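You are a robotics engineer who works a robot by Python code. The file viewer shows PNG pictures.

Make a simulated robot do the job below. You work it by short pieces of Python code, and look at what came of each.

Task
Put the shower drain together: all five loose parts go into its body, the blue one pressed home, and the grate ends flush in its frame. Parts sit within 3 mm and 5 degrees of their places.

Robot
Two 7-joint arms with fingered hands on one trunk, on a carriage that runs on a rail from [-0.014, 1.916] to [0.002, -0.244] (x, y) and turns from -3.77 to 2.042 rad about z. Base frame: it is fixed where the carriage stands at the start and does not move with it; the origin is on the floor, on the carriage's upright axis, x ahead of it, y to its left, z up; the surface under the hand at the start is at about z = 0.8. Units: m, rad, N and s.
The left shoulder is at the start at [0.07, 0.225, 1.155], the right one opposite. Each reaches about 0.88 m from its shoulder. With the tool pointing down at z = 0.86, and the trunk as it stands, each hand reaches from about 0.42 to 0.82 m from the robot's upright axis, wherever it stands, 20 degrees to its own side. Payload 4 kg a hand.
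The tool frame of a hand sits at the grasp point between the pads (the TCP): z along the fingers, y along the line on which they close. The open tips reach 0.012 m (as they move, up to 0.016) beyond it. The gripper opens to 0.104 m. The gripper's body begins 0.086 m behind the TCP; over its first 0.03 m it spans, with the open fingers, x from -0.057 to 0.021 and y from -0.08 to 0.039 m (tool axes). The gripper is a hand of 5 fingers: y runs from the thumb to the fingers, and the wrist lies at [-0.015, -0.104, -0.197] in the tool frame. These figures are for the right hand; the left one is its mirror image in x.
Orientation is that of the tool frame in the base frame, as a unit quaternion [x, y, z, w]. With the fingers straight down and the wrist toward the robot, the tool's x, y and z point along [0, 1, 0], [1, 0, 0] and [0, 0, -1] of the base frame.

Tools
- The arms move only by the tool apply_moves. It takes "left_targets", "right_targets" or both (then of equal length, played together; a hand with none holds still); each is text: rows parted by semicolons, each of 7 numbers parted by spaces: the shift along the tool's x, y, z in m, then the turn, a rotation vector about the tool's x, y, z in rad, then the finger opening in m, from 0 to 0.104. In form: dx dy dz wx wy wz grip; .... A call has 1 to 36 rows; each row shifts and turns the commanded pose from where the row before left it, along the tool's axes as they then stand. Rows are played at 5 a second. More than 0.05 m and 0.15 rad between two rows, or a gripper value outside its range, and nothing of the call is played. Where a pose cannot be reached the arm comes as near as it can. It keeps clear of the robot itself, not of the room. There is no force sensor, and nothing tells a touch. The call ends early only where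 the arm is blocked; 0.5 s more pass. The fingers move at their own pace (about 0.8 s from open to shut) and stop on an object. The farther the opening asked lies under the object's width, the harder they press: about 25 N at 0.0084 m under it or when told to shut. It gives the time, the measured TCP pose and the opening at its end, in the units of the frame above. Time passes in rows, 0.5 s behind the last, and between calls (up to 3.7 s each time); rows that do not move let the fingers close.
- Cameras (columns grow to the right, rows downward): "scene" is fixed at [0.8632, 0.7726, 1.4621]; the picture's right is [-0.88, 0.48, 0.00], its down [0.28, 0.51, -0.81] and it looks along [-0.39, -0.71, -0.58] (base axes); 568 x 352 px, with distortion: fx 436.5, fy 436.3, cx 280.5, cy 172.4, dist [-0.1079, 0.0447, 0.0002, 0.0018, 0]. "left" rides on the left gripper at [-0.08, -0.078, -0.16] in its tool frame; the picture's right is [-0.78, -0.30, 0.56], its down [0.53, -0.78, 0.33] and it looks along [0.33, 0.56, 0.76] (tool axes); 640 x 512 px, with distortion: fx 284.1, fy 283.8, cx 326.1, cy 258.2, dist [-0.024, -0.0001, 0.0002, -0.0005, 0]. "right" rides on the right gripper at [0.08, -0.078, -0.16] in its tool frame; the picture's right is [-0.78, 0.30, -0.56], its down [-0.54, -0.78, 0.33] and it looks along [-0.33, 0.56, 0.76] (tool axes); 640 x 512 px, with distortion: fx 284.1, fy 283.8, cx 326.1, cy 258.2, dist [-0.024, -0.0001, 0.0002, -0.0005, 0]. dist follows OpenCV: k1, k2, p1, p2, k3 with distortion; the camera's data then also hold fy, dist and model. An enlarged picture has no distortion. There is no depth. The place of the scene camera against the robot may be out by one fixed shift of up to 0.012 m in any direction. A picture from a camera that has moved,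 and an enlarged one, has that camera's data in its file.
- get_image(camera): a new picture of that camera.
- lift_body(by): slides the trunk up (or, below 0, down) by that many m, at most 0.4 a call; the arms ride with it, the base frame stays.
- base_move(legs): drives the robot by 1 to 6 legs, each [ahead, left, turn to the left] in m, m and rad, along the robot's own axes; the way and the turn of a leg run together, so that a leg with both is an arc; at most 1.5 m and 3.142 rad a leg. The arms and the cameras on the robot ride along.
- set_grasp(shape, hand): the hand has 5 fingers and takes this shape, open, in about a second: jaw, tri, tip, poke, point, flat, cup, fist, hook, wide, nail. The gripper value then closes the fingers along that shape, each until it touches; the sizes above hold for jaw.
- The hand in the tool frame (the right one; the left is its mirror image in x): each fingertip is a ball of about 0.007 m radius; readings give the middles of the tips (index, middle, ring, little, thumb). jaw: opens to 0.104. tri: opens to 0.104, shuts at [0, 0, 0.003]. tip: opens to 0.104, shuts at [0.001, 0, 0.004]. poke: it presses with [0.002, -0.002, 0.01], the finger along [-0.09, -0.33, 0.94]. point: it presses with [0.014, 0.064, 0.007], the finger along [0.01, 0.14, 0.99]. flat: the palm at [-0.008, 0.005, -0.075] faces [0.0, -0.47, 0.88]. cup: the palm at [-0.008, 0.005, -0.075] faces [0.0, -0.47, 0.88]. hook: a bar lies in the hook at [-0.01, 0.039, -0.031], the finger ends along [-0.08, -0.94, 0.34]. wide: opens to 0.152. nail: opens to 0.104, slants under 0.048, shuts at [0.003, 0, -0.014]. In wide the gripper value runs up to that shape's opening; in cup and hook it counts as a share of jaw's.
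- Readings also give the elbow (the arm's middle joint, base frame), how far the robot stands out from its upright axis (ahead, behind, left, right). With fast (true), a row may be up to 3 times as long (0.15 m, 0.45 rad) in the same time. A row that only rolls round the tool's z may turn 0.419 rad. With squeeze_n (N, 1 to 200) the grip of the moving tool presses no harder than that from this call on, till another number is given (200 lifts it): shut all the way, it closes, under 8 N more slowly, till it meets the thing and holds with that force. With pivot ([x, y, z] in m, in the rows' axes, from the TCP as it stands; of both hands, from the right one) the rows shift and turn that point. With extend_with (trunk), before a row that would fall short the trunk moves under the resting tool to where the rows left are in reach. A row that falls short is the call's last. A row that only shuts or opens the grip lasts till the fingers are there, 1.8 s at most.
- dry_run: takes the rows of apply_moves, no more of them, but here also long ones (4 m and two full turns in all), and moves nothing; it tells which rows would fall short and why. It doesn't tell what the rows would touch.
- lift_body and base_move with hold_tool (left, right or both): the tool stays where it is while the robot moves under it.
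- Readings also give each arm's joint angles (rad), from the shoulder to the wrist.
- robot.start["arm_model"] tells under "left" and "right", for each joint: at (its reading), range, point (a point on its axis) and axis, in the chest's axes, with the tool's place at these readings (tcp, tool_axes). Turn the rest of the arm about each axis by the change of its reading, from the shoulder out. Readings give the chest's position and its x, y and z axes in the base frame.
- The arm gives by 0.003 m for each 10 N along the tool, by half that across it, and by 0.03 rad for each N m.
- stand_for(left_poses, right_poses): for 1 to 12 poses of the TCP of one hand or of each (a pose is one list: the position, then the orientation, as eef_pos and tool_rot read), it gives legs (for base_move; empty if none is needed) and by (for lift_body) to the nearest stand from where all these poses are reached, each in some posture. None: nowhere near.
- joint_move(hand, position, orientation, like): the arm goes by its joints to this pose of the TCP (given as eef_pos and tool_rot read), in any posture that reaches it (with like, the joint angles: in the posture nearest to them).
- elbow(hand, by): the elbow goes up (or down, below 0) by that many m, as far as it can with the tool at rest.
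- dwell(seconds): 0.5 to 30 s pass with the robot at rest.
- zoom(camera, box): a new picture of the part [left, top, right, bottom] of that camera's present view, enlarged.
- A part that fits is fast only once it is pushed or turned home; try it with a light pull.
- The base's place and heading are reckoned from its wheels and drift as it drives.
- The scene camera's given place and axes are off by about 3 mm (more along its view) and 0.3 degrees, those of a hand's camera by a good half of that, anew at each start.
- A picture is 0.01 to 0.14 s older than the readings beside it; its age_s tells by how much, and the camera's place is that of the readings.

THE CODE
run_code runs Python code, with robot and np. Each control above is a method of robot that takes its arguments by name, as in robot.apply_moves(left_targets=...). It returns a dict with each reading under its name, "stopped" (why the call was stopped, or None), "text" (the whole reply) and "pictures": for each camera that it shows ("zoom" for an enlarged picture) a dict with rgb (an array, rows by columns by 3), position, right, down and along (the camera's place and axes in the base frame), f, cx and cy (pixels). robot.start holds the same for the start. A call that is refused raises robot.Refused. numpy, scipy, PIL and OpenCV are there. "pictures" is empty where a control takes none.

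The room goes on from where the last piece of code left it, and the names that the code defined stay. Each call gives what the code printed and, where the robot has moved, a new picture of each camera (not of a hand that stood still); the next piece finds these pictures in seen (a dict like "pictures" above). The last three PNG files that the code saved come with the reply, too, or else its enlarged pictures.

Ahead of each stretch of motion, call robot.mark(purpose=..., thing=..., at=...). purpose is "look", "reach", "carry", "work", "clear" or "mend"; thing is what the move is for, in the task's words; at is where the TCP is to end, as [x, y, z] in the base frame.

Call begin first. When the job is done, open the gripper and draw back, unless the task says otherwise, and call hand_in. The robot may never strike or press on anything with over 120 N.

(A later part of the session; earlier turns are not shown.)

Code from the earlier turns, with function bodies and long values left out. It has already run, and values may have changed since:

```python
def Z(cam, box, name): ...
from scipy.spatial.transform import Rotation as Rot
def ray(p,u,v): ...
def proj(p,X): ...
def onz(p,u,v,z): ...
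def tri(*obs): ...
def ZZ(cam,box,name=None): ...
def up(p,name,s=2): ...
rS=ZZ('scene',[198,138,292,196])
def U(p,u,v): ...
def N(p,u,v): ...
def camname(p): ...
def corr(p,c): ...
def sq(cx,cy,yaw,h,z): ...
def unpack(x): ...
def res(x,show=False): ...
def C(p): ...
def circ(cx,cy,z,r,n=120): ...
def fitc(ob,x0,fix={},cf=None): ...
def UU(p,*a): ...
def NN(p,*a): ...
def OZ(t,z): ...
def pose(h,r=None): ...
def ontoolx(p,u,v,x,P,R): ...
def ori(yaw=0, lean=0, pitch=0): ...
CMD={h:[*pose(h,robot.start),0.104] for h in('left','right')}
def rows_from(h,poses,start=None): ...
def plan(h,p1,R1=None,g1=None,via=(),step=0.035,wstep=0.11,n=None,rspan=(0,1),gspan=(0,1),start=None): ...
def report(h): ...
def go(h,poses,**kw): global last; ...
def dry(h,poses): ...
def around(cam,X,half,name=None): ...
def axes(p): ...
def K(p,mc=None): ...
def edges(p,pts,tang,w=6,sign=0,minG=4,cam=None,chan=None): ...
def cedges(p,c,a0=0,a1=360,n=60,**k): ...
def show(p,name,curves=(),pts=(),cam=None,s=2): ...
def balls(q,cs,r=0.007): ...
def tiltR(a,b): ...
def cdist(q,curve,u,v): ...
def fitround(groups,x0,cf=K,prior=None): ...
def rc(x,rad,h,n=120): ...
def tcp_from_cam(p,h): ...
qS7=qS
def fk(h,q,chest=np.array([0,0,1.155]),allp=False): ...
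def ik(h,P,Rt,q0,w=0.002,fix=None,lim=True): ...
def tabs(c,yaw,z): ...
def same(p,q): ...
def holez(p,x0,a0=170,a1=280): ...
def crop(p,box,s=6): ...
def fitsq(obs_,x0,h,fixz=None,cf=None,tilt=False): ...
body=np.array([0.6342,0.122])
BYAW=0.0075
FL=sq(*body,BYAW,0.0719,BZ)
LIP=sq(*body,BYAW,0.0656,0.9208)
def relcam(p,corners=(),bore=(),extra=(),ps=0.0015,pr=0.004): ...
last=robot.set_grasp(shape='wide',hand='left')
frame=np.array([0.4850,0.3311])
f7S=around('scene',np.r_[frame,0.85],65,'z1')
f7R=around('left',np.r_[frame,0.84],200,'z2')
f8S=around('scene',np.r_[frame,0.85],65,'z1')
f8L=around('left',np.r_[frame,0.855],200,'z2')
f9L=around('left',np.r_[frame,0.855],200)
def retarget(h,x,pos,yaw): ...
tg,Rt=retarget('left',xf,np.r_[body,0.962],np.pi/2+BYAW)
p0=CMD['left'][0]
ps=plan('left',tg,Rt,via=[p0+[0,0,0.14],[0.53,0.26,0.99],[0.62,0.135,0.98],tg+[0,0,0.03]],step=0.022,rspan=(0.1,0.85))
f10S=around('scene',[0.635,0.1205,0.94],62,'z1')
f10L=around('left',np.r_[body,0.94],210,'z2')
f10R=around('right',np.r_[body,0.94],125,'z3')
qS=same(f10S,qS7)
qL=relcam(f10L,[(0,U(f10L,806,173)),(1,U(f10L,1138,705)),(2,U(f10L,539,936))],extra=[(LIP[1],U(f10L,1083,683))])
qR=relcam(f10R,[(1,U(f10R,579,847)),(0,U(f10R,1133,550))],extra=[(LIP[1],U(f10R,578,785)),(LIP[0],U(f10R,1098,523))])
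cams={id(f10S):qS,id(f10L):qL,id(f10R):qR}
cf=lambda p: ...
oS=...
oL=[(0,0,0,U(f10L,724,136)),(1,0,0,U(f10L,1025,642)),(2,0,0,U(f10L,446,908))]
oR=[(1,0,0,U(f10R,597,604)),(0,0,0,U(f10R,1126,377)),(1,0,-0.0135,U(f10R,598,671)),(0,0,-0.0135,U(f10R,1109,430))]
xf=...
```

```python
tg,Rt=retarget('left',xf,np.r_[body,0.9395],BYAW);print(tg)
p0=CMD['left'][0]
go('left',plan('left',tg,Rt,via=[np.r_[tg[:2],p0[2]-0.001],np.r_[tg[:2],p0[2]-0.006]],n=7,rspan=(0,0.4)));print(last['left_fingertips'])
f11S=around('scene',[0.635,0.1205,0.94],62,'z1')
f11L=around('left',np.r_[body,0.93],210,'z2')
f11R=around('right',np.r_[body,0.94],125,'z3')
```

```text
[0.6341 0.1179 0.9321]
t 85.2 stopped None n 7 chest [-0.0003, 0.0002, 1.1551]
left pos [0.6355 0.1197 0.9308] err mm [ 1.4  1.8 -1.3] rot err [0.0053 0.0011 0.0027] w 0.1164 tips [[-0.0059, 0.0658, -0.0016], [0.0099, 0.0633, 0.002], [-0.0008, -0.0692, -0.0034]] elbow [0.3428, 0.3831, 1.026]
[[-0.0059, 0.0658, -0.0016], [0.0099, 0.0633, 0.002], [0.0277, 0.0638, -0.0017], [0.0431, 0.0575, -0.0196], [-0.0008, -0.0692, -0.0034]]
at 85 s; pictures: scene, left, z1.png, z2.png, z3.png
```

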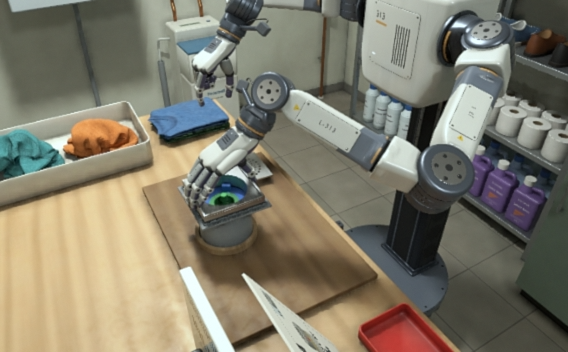

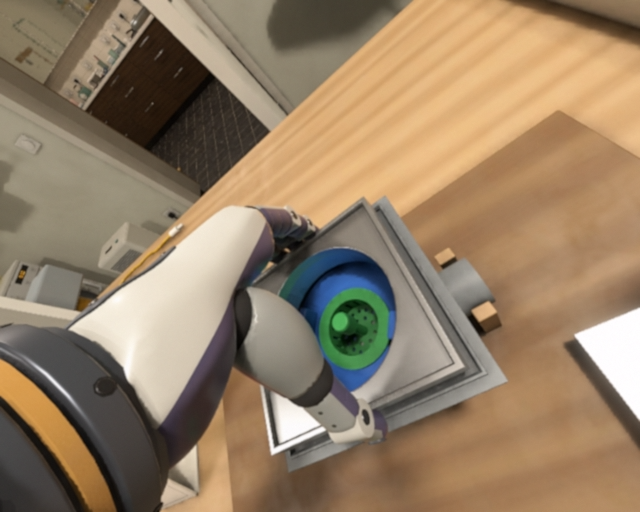

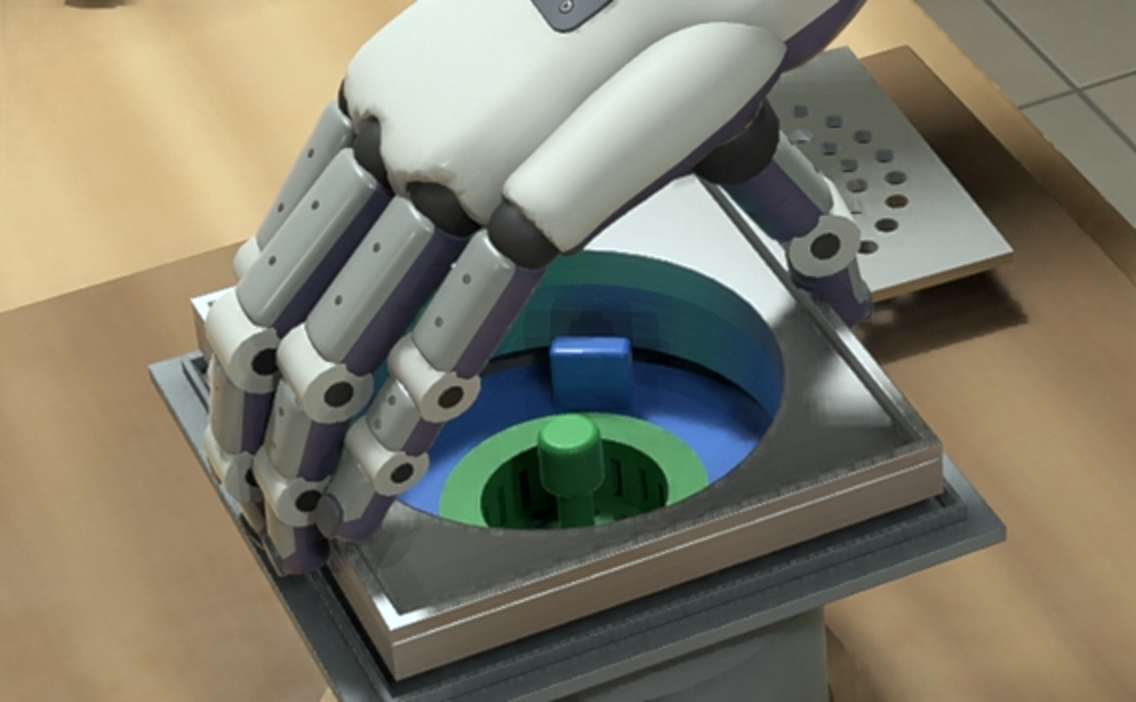

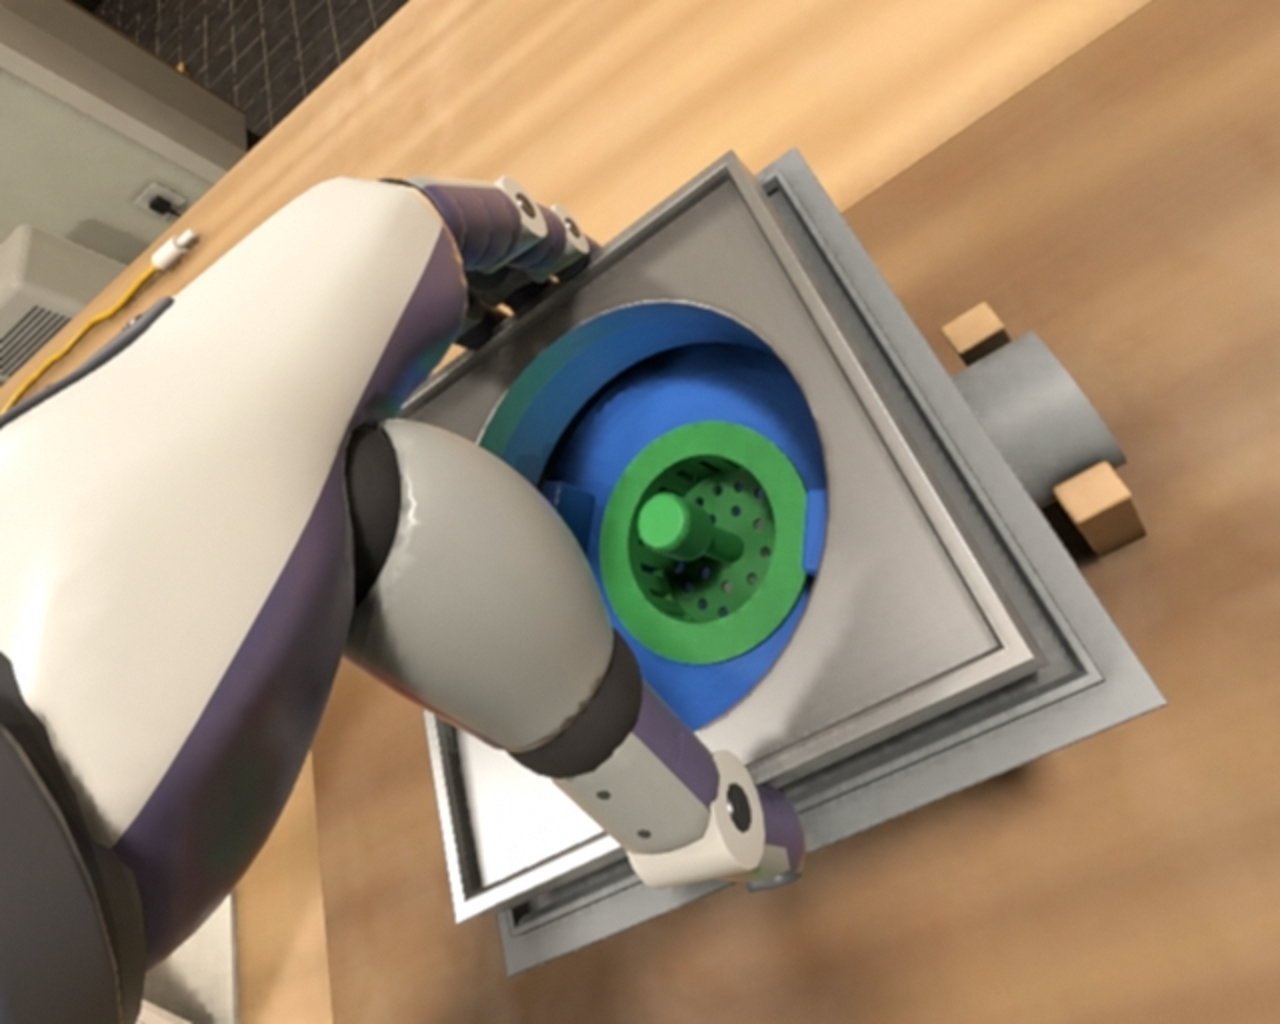

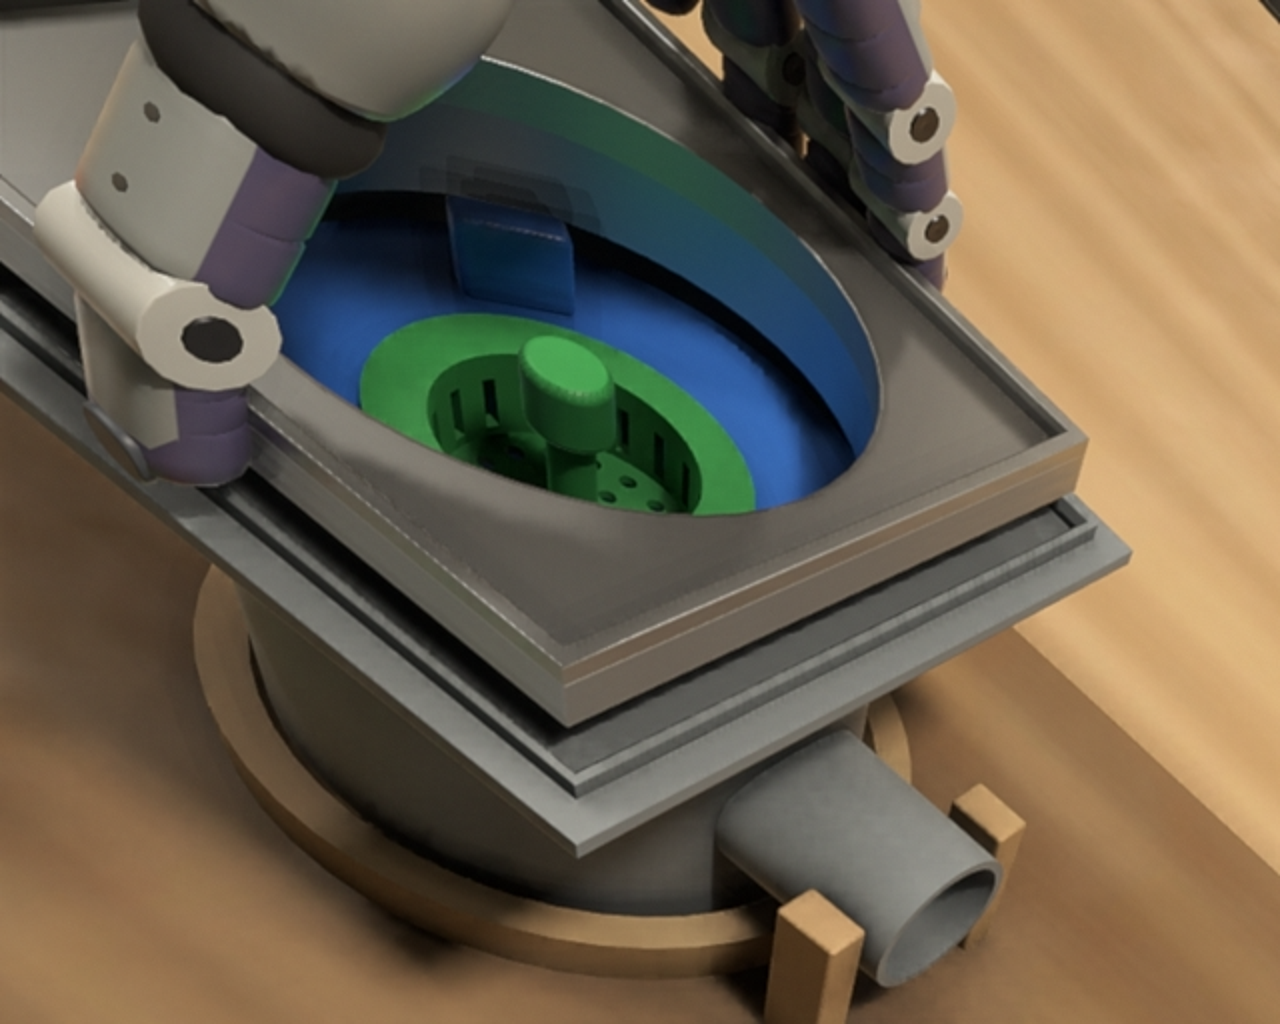

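```python
qS=same(f11S,qS7);qR=same(f11R,qR)
qL=relcam(f11L,[(0,U(f11L,795,147)),(1,U(f11L,1166,703)),(2,U(f11L,508,976))],extra=[(LIP[1],U(f11L,1103,679))])
cams={id(f11S):qS,id(f11L):qL,id(f11R):qR};cf=lambda p:cams[id(p)]
oS=[(0,0,0,U(f11S,191,298)),(2,0,0,U(f11S,942,443)),(3,0,0,U(f11S,389,630)),(3,0,-0.0135,U(f11S,395,680)),(2,0,-0.0135,U(f11S,943,493))]
oL=[(0,0,0,U(f11L,730,149)),(1,0,0,U(f11L,1034,659)),(2,0,0,U(f11L,456,924))]
oR=[(1,0,0,U(f11R,565,666)),(0,0,0,U(f11R,1088,439)),(1,0,-0.0135,U(f11R,568,729)),(0,0,-0.0135,U(f11R,1074,490))]
for o in(oS,oL,oS+oL+oR): xf=fitsq(o,[*body,0,0.94,0,0],0.0619,None,cf,tilt=True)
```

```text
cam corr [ 0.0009 -0.     -0.0017 -0.0013  0.0013  0.0026] res 0.52
sq [ 0.6357  0.1257  0.0002  0.9408 -0.015   0.0006] yaw deg 0.01 tilt [-0.86  0.04] rms 0.15
sq [ 0.6347  0.124   0.0086  0.9399 -0.0108 -0.007 ] yaw deg 0.5 tilt [-0.62 -0.4 ] rms 0.0
sq [ 0.635   0.1239  0.0044  0.9392 -0.0149 -0.0005] yaw deg 0.25 tilt [-0.85 -0.03] rms 0.81
at 85 s; pictures: none, as the robot has not moved
```

```python
tg,Rt=retarget('left',xf,np.r_[body+[0.0,0.0001],0.9352],BYAW);print(tg,CMD['left'][0])
p0=CMD['left'][0]
go('left',plan('left',tg,Rt,via=[np.r_[tg[:2],p0[2]]],n=4,rspan=(0,0.6)));print(last['left_fingertips'])
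f12S=around('scene',[0.635,0.1205,0.94],62,'z1')
f12L=around('left',np.r_[body,0.93],210,'z2')
f12R=around('right',np.r_[body,0.94],125,'z3')
```

```text
[0.6333 0.1162 0.928 ] [0.6341 0.1179 0.9321]
t 86.3 stopped None n 4 chest [-0.0002, 0.0005, 1.1551]
left pos [0.6367 0.1166 0.9278] err mm [ 3.4  0.4 -0.2] rot err [ 0.0003 -0.001  -0.0003] w 0.1164 tips [[-0.0059, 0.0658, -0.0016], [0.0099, 0.0633, 0.002], [-0.0001, -0.0694, -0.0033]] elbow [0.3394, 0.3818, 1.0247]
[[-0.0059, 0.0658, -0.0016], [0.0099, 0.0633, 0.002], [0.0277, 0.0638, -0.0017], [0.0431, 0.0575, -0.0196], [-0.0001, -0.0694, -0.0033]]
at 86 s; pictures: scene, left, z1.png, z2.png, z3.png
```

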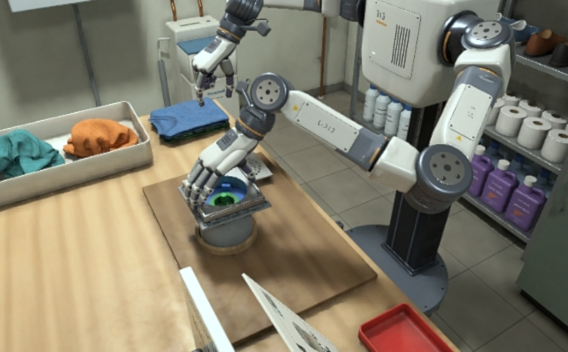

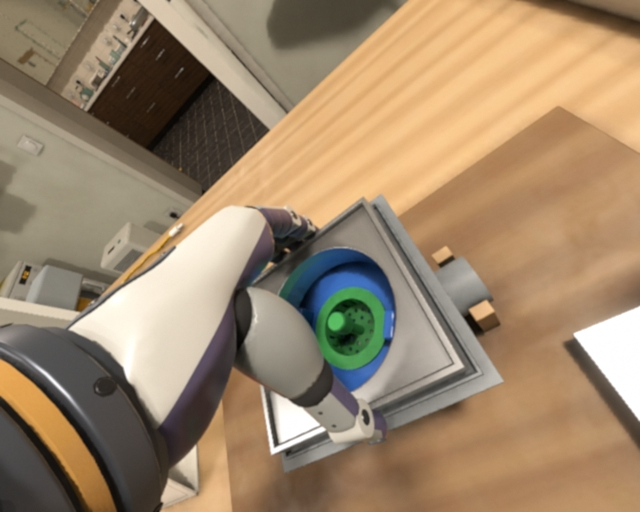

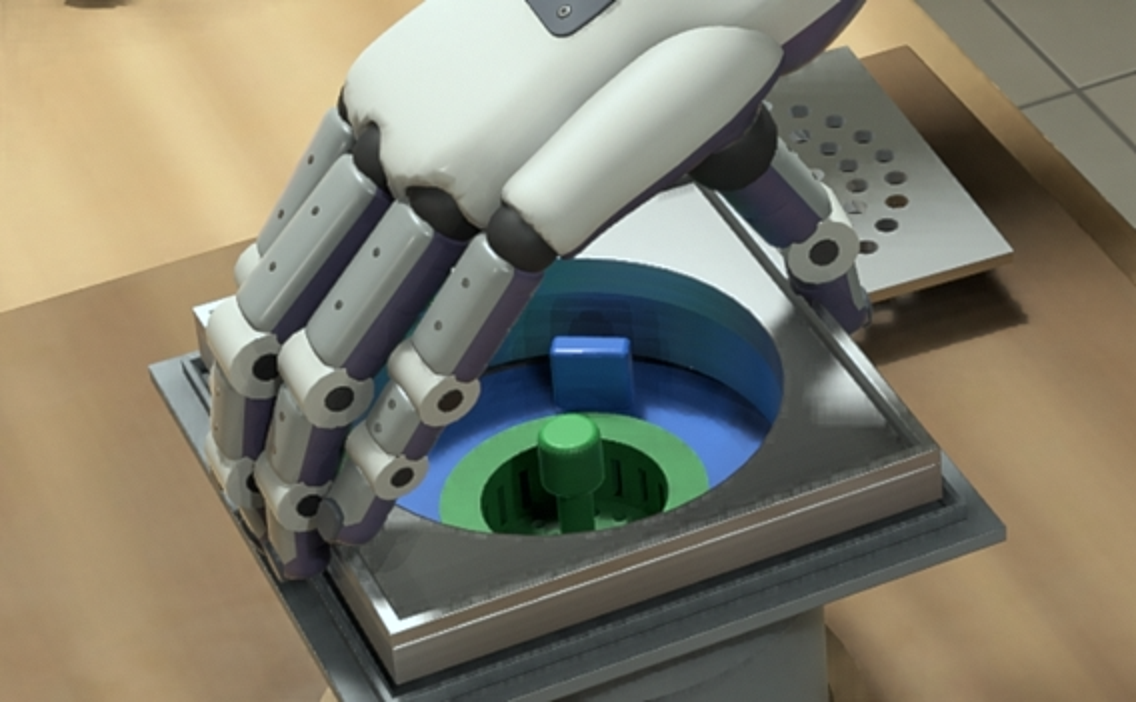

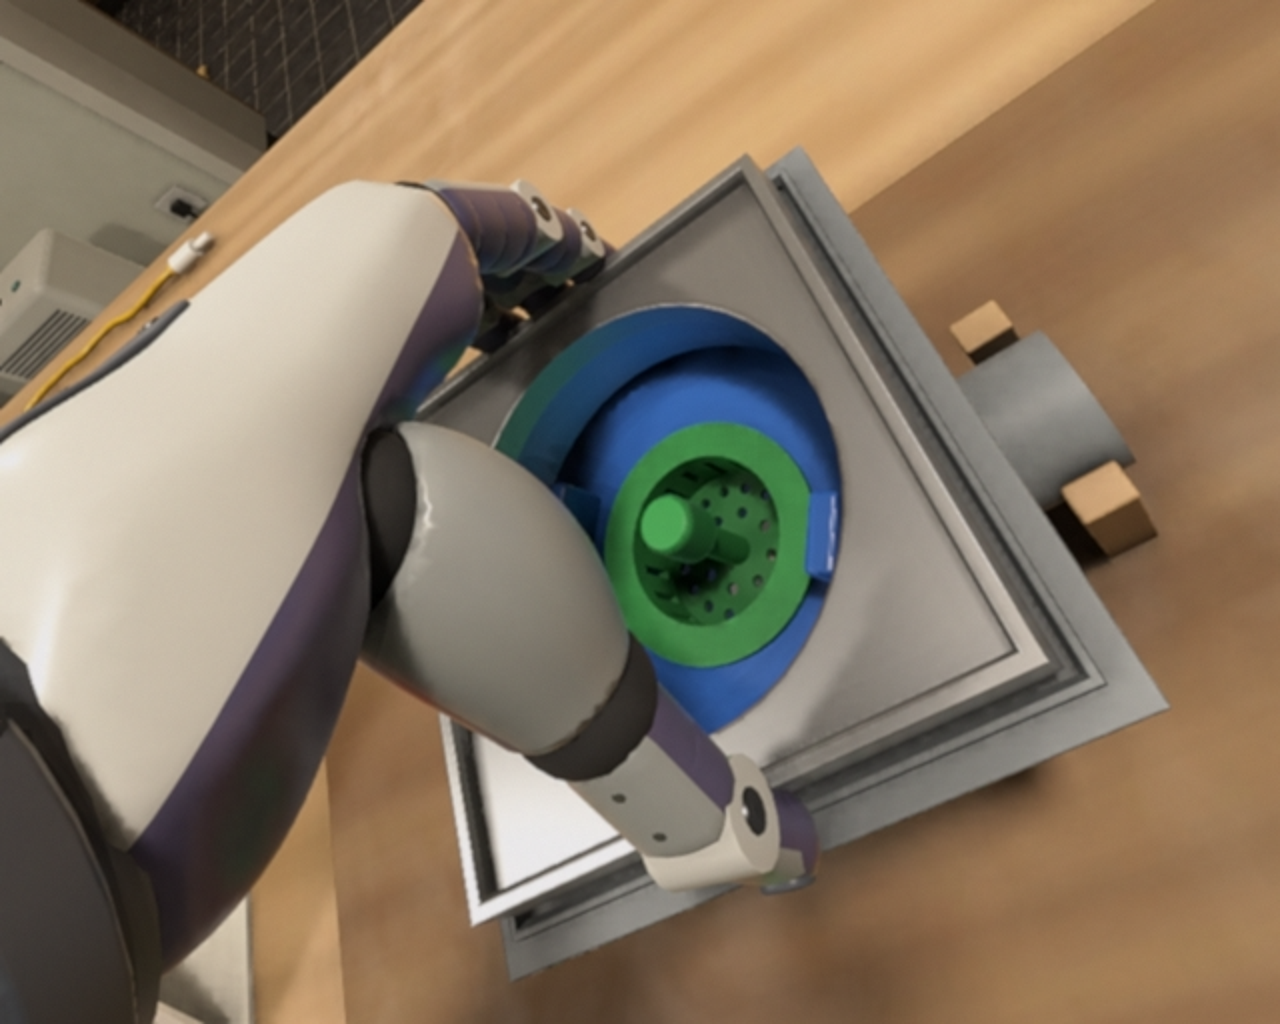

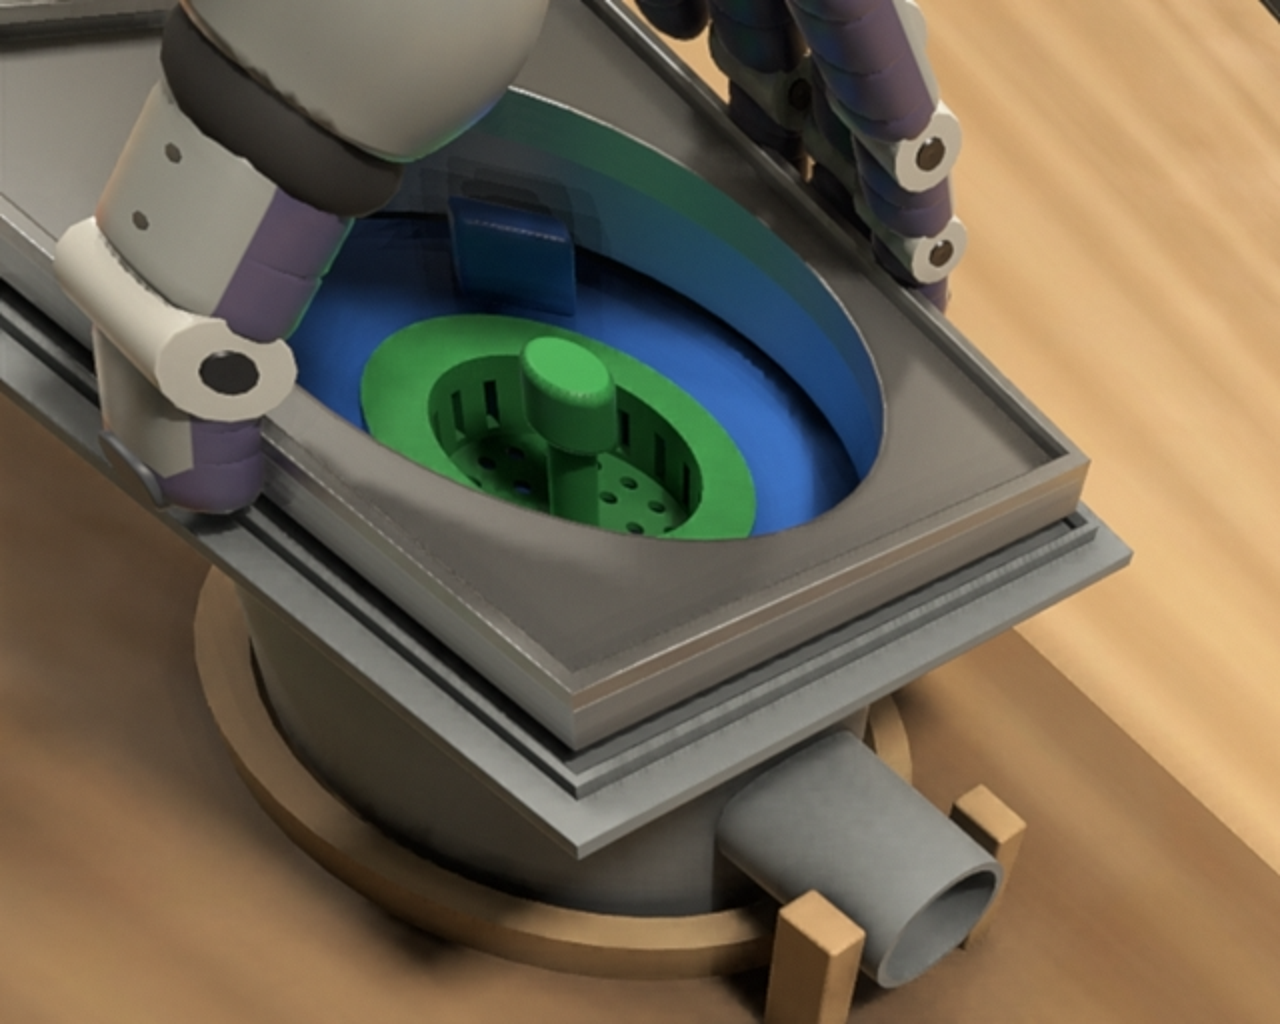

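```python
qS=same(f12S,qS7)
qR=relcam(f12R,[(1,U(f12R,579,847)),(0,U(f12R,1133,550))],extra=[(LIP[1],U(f12R,578,785)),(LIP[0],U(f12R,1098,523))])
qL=relcam(f12L,[(0,U(f12L,800,146)),(1,U(f12L,1169,707)),(2,U(f12L,511,981))],extra=[(LIP[1],U(f12L,1105,683))])
cams={id(f12S):qS,id(f12L):qL,id(f12R):qR};cf=lambda p:cams[id(p)]
oS=[(0,0,0,U(f12S,193,306)),(2,0,0,U(f12S,941,450)),(3,0,0,U(f12S,390,634)),(3,0,-0.0135,U(f12S,396,684)),(2,0,-0.0135,U(f12S,942,499))]
oL=[(0,0,0,U(f12L,746,153)),(1,0,0,U(f12L,1049,662)),(2,0,0,U(f12L,471,927))]
oR=[(1,0,0,U(f12R,573,692)),(0,0,0,U(f12R,1090,460)),(1,0,-0.0135,U(f12R,576,752)),(0,0,-0.0135,U(f12R,1077,510))]
for o in(oS,oL,oS+oL+oR): xf=fitsq(o,[*body,0,0.94,0,0],0.0619,None,cf,tilt=True)
```

```text
cam corr [ 0.0003  0.0001 -0.0005 -0.0007  0.0013 -0.0024] res 0.69
cam corr [ 0.0009 -0.0006 -0.0007 -0.0026 -0.0004  0.0048] res 0.48
sq [ 0.6351  0.1239  0.0005  0.9374 -0.0078 -0.004 ] yaw deg 0.03 tilt [-0.45 -0.23] rms 0.05
sq [ 0.6344  0.1223  0.009   0.9369 -0.001  -0.0034] yaw deg 0.51 tilt [-0.06 -0.19] rms 0.0
sq [ 0.6346  0.1223  0.0039  0.936  -0.0067 -0.0023] yaw deg 0.22 tilt [-0.38 -0.13] rms 0.82
at 86 s; pictures: none, as the robot has not moved
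```

```python
p,Rk,g=CMD['left'];p2=p+[-0.0006,-0.0001,-0.0025]
go('left',[(p+(p2-p)*0.5,Rk,0.0),(p2,Rk,0.0),(p2,Rk,0.0),(p2,Rk,0.134)])
f13S=around('scene',[0.635,0.1205,0.94],62,'z1')
f13R=around('right',np.r_[body,0.94],125,'z2')
```

```text
t 87.9 stopped None n 4 chest [-0.0004, 0.0003, 1.1551]
left pos [0.633  0.1176 0.9258] err mm [0.3 1.5 0.3] rot err [ 0.0045  0.0032 -0.0003] w 0.1343 tips [[-0.0062, 0.0751, -0.0065], [0.0105, 0.075, -0.0064], [0.0005, -0.0747, -0.0068]] elbow [0.3419, 0.383, 1.0224]
at 88 s; pictures: scene, left, z1.png, z2.png
```

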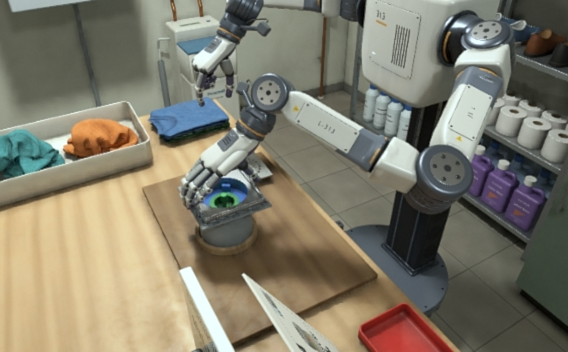

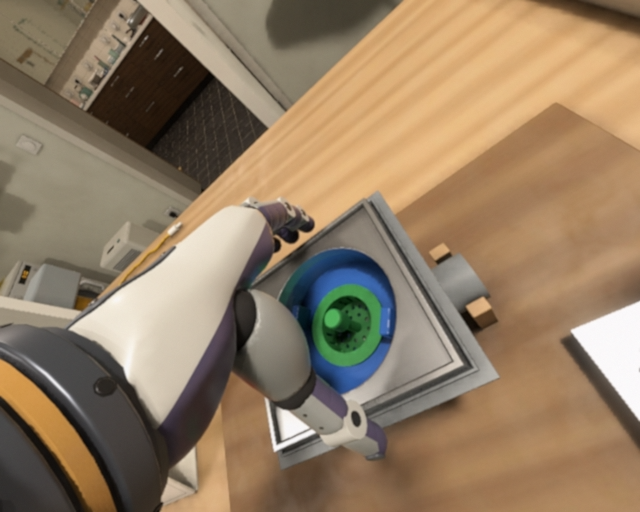

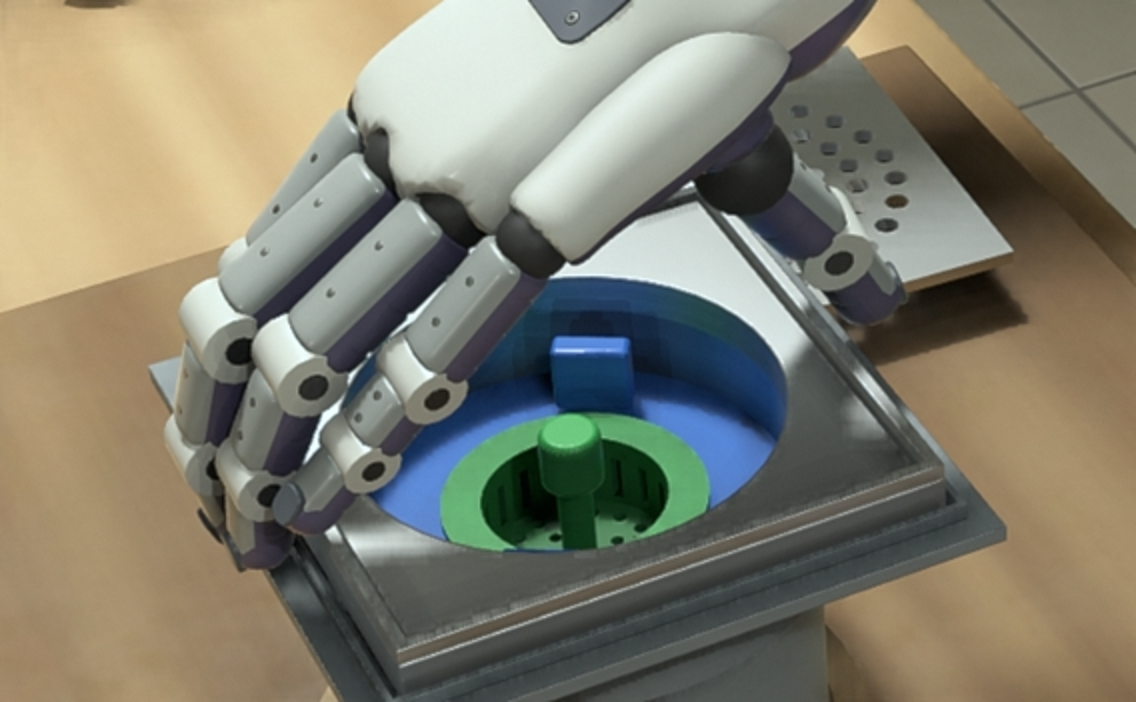

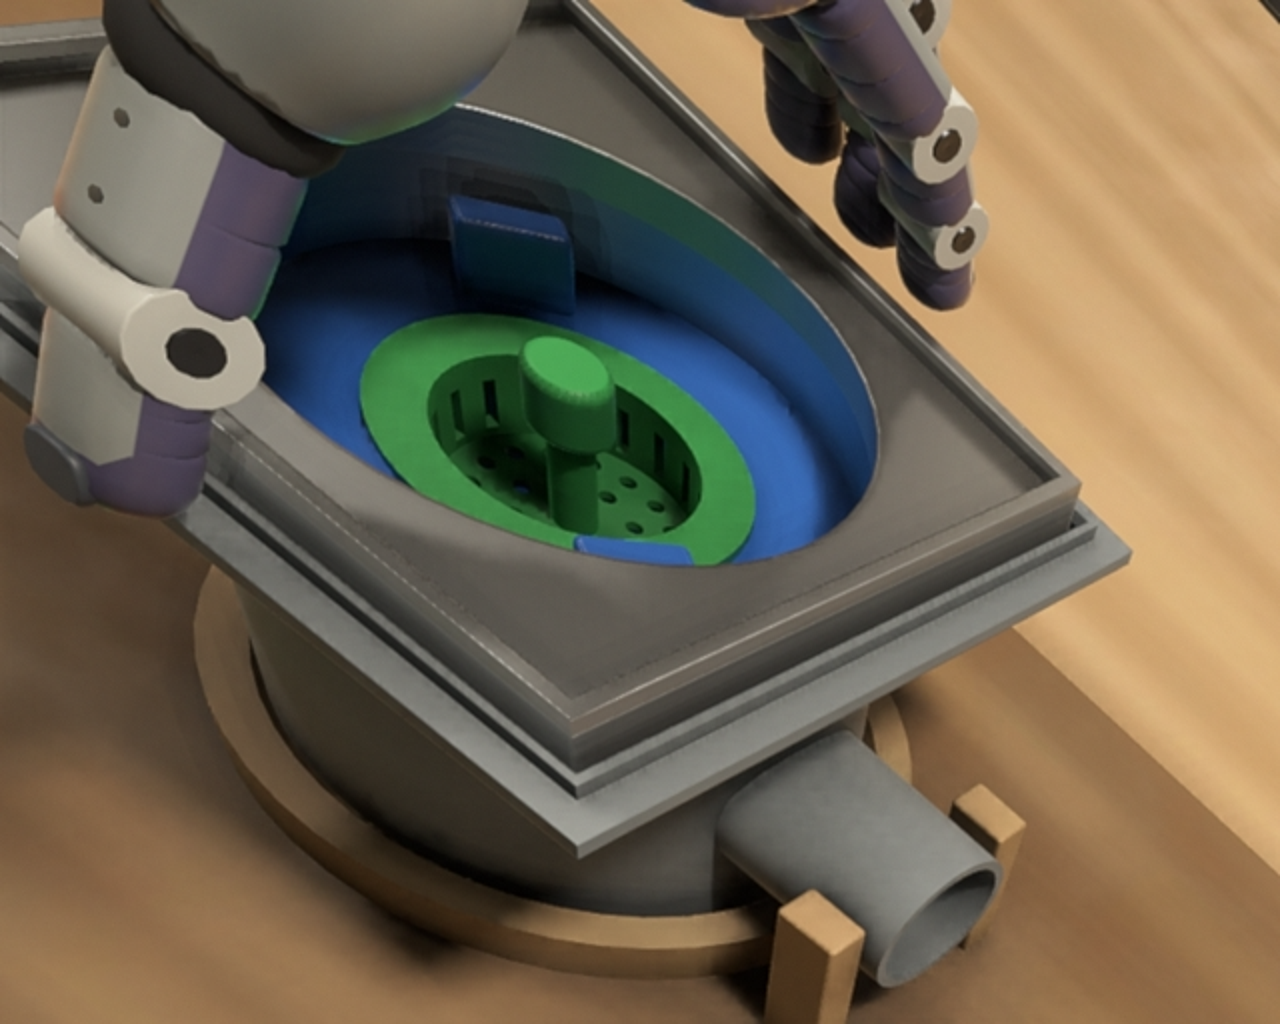

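```python
robot.mark(purpose='clear',thing='frame',at=[0.53,0.32,1.0])
p,Rk,g=CMD['left']
ps=plan('left',[0.53,0.32,1.0],ori(-15,0),0.11,via=[p+[0,0,0.07],p+[-0.02,0.04,0.09]],rspan=(0.2,1),gspan=(0.35,1),step=0.035)
go('left',ps)
f14S=around('scene',[0.635,0.1205,0.925],55,'z1')
f14L=around('left',np.r_[body,0.925],105,'z2')
f14R=around('right',np.r_[body,0.925],135,'z3')
```

```text
t 90.6 stopped None n 11 chest [-0.0004, 0.0003, 1.1546]
left pos [0.5302 0.3211 1.0006] err mm [0.2 1.1 0.6] rot err [-0.0007 -0.0056  0.0024] w 0.1125 tips [[-0.0061, 0.0587, 0.0019], [0.0105, 0.0604, 0.0021], [0.0004, -0.055, 0.0023]] elbow [0.1868, 0.5366, 1.0866]
at 91 s; pictures: scene, left, z1.png, z2.png, z3.png
```

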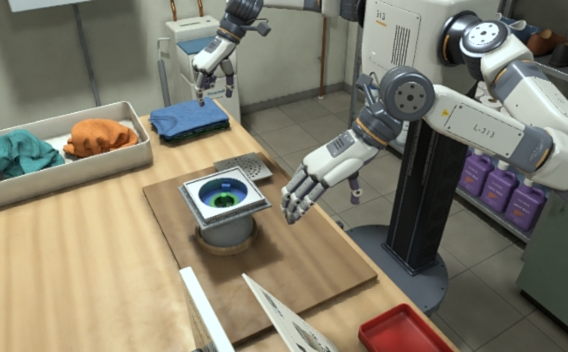

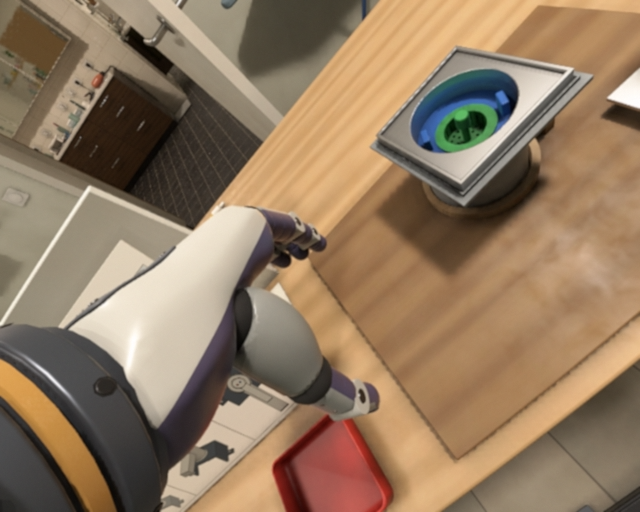

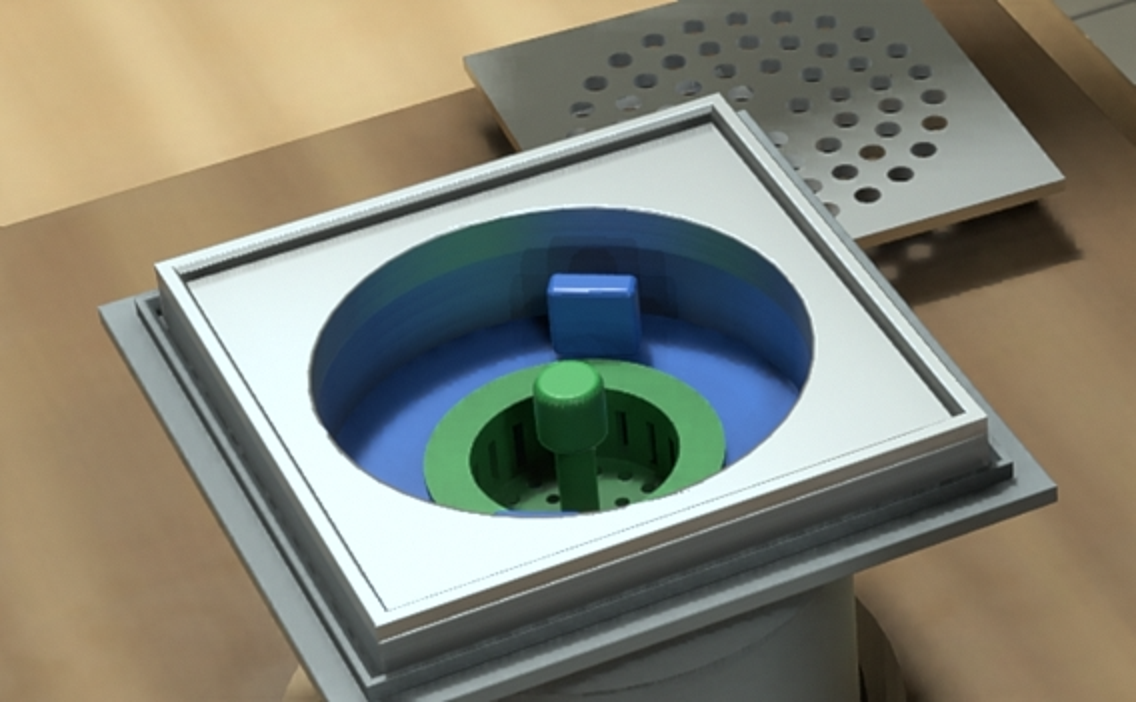

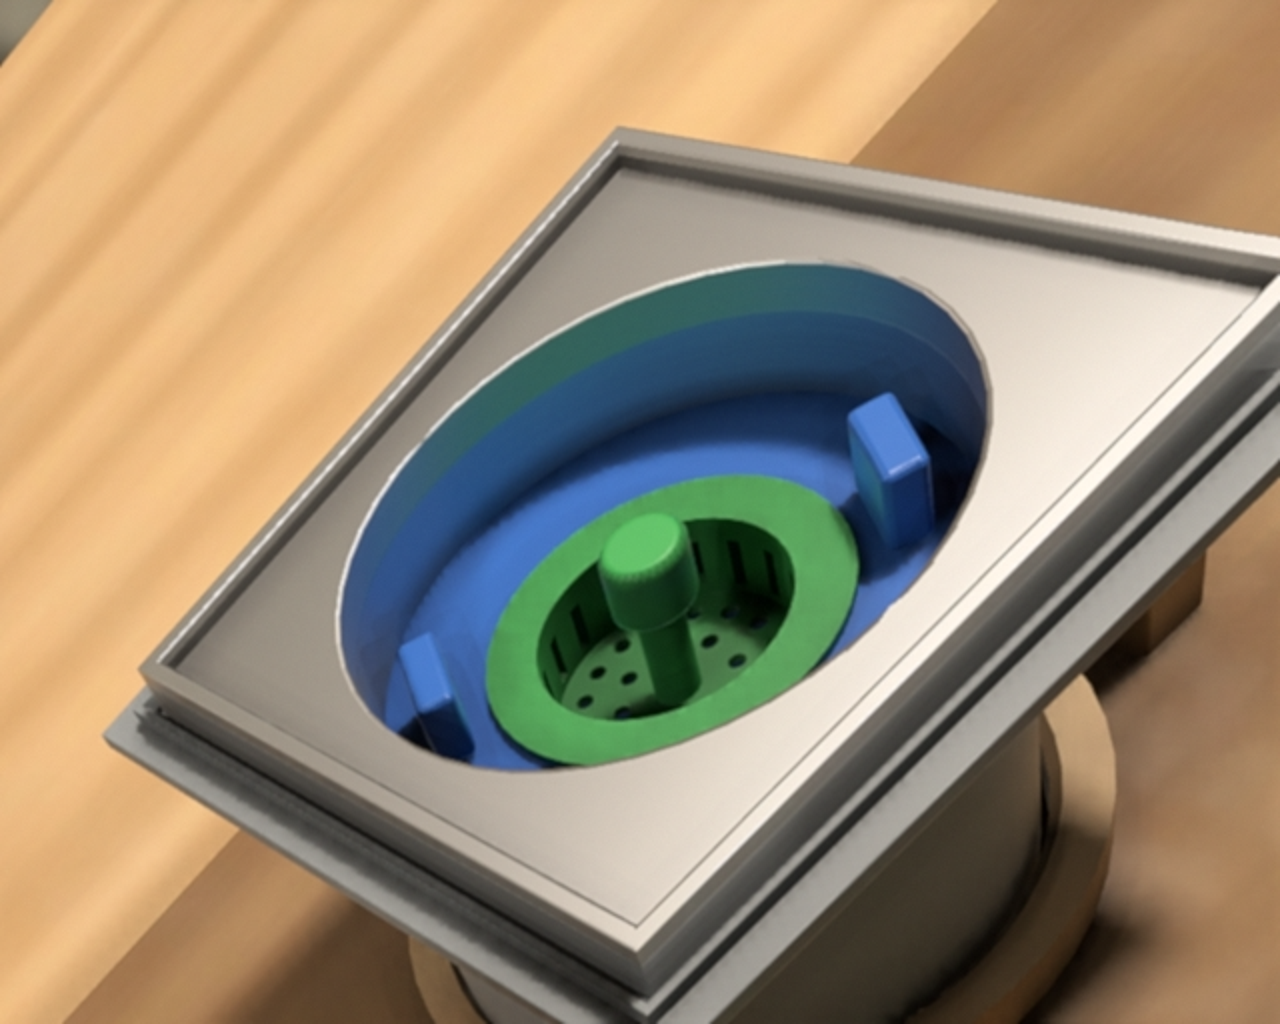

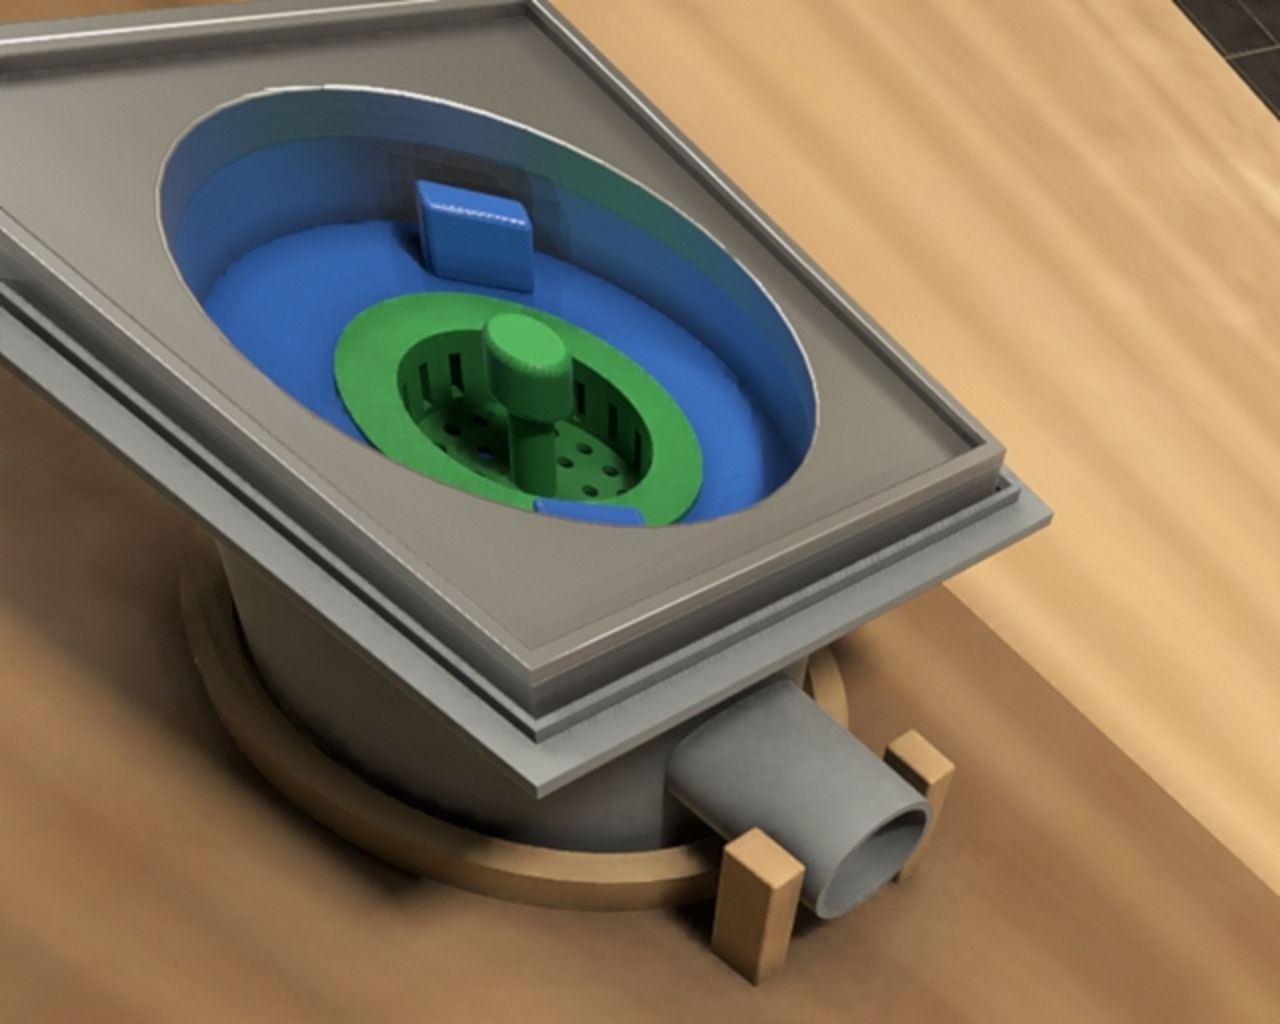

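```python
qS=same(f14S,qS7)
qR=relcam(f14R,[(1,U(f14R,538,789)),(0,U(f14R,1053,513))],extra=[(LIP[1],U(f14R,536,731)),(LIP[0],U(f14R,1020,488))])
qL=relcam(f14L,[(3,U(f14L,104,733))],extra=[(LIP[2],U(f14L,648,1014)),(LIP[3],U(f14L,136,711))])
cams={id(f14S):qS,id(f14L):qL,id(f14R):qR};cf=lambda p:cams[id(p)]
oS=[(0,0,0,U(f14S,155,264)),(1,0,0,U(f14S,718,93)),(2,0,0,U(f14S,987,417)),(3,0,0,U(f14S,377,627))]
oL=[(0,0,0,U(f14L,618,126)),(2,0,0,U(f14L,637,952)),(3,0,0,U(f14L,139,668))]
oR=[(1,0,0,U(f14R,531,672)),(0,0,0,U(f14R,1005,450))]
for o in(oS,oS+oL+oR): xfr=fitsq(o,[*body,0,0.93,0,0],0.0619,None,cf,tilt=True)
xS=fitsq(oS,[*body,0],0.0619,0.9305,cf)
for t,z in((U(f14S,173,269),0.9305),(U(f14S,712,105),0.9305),(U(f14S,965,412),0.9305),(U(f14S,386,613),0.9305),(U(f14S,186,281),0.9265),(U(f14S,713,121),0.9265)):
    print((onz(qS,t[1],t[2],z)[:2]-xS[:2])@Rot.from_euler('z',xS[2]).as_matrix()[:2,:2])
r1R=around('right',[0.5163,-0.0555,0.8346],125,'z1')
# grate thickness from the scene picture
T=onz(C(rS),*U(rS,903,443)[1:],0.8346);o,d=ray(C(rS),*U(rS,903,457)[1:]);t=((T-o)[:2]@d[:2])/(d[:2]@d[:2]);print(T,o+t*d)
```

```text
cam corr [ 0.0003 -0.0001 -0.0002 -0.0005  0.0003 -0.0023] res 0.67
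cam corr [ 0.0002 -0.0009  0.0002 -0.0018  0.0014  0.0018] res 0.79
sq [ 0.6337  0.1217  0.0063  0.9304 -0.0032  0.001 ] yaw deg 0.36 tilt [-0.19  0.06] rms 0.1
sq [ 0.6338  0.122   0.0065  0.9307 -0.0028 -0.0021] yaw deg 0.37 tilt [-0.16 -0.12] rms 0.44
sq [0.6338 0.1219 0.0063] yaw deg 0.36 tilt [] rms 0.3
[ 0.0592 -0.0586]
[-0.0589 -0.0587]
[-0.0588  0.0587]
[0.0593 0.0594]
[ 0.057  -0.0589]
[-0.0589 -0.0586]
[0.4619 0.0039 0.8346] [0.4619 0.0039 0.8311]
at 91 s; pictures: z1.png
```

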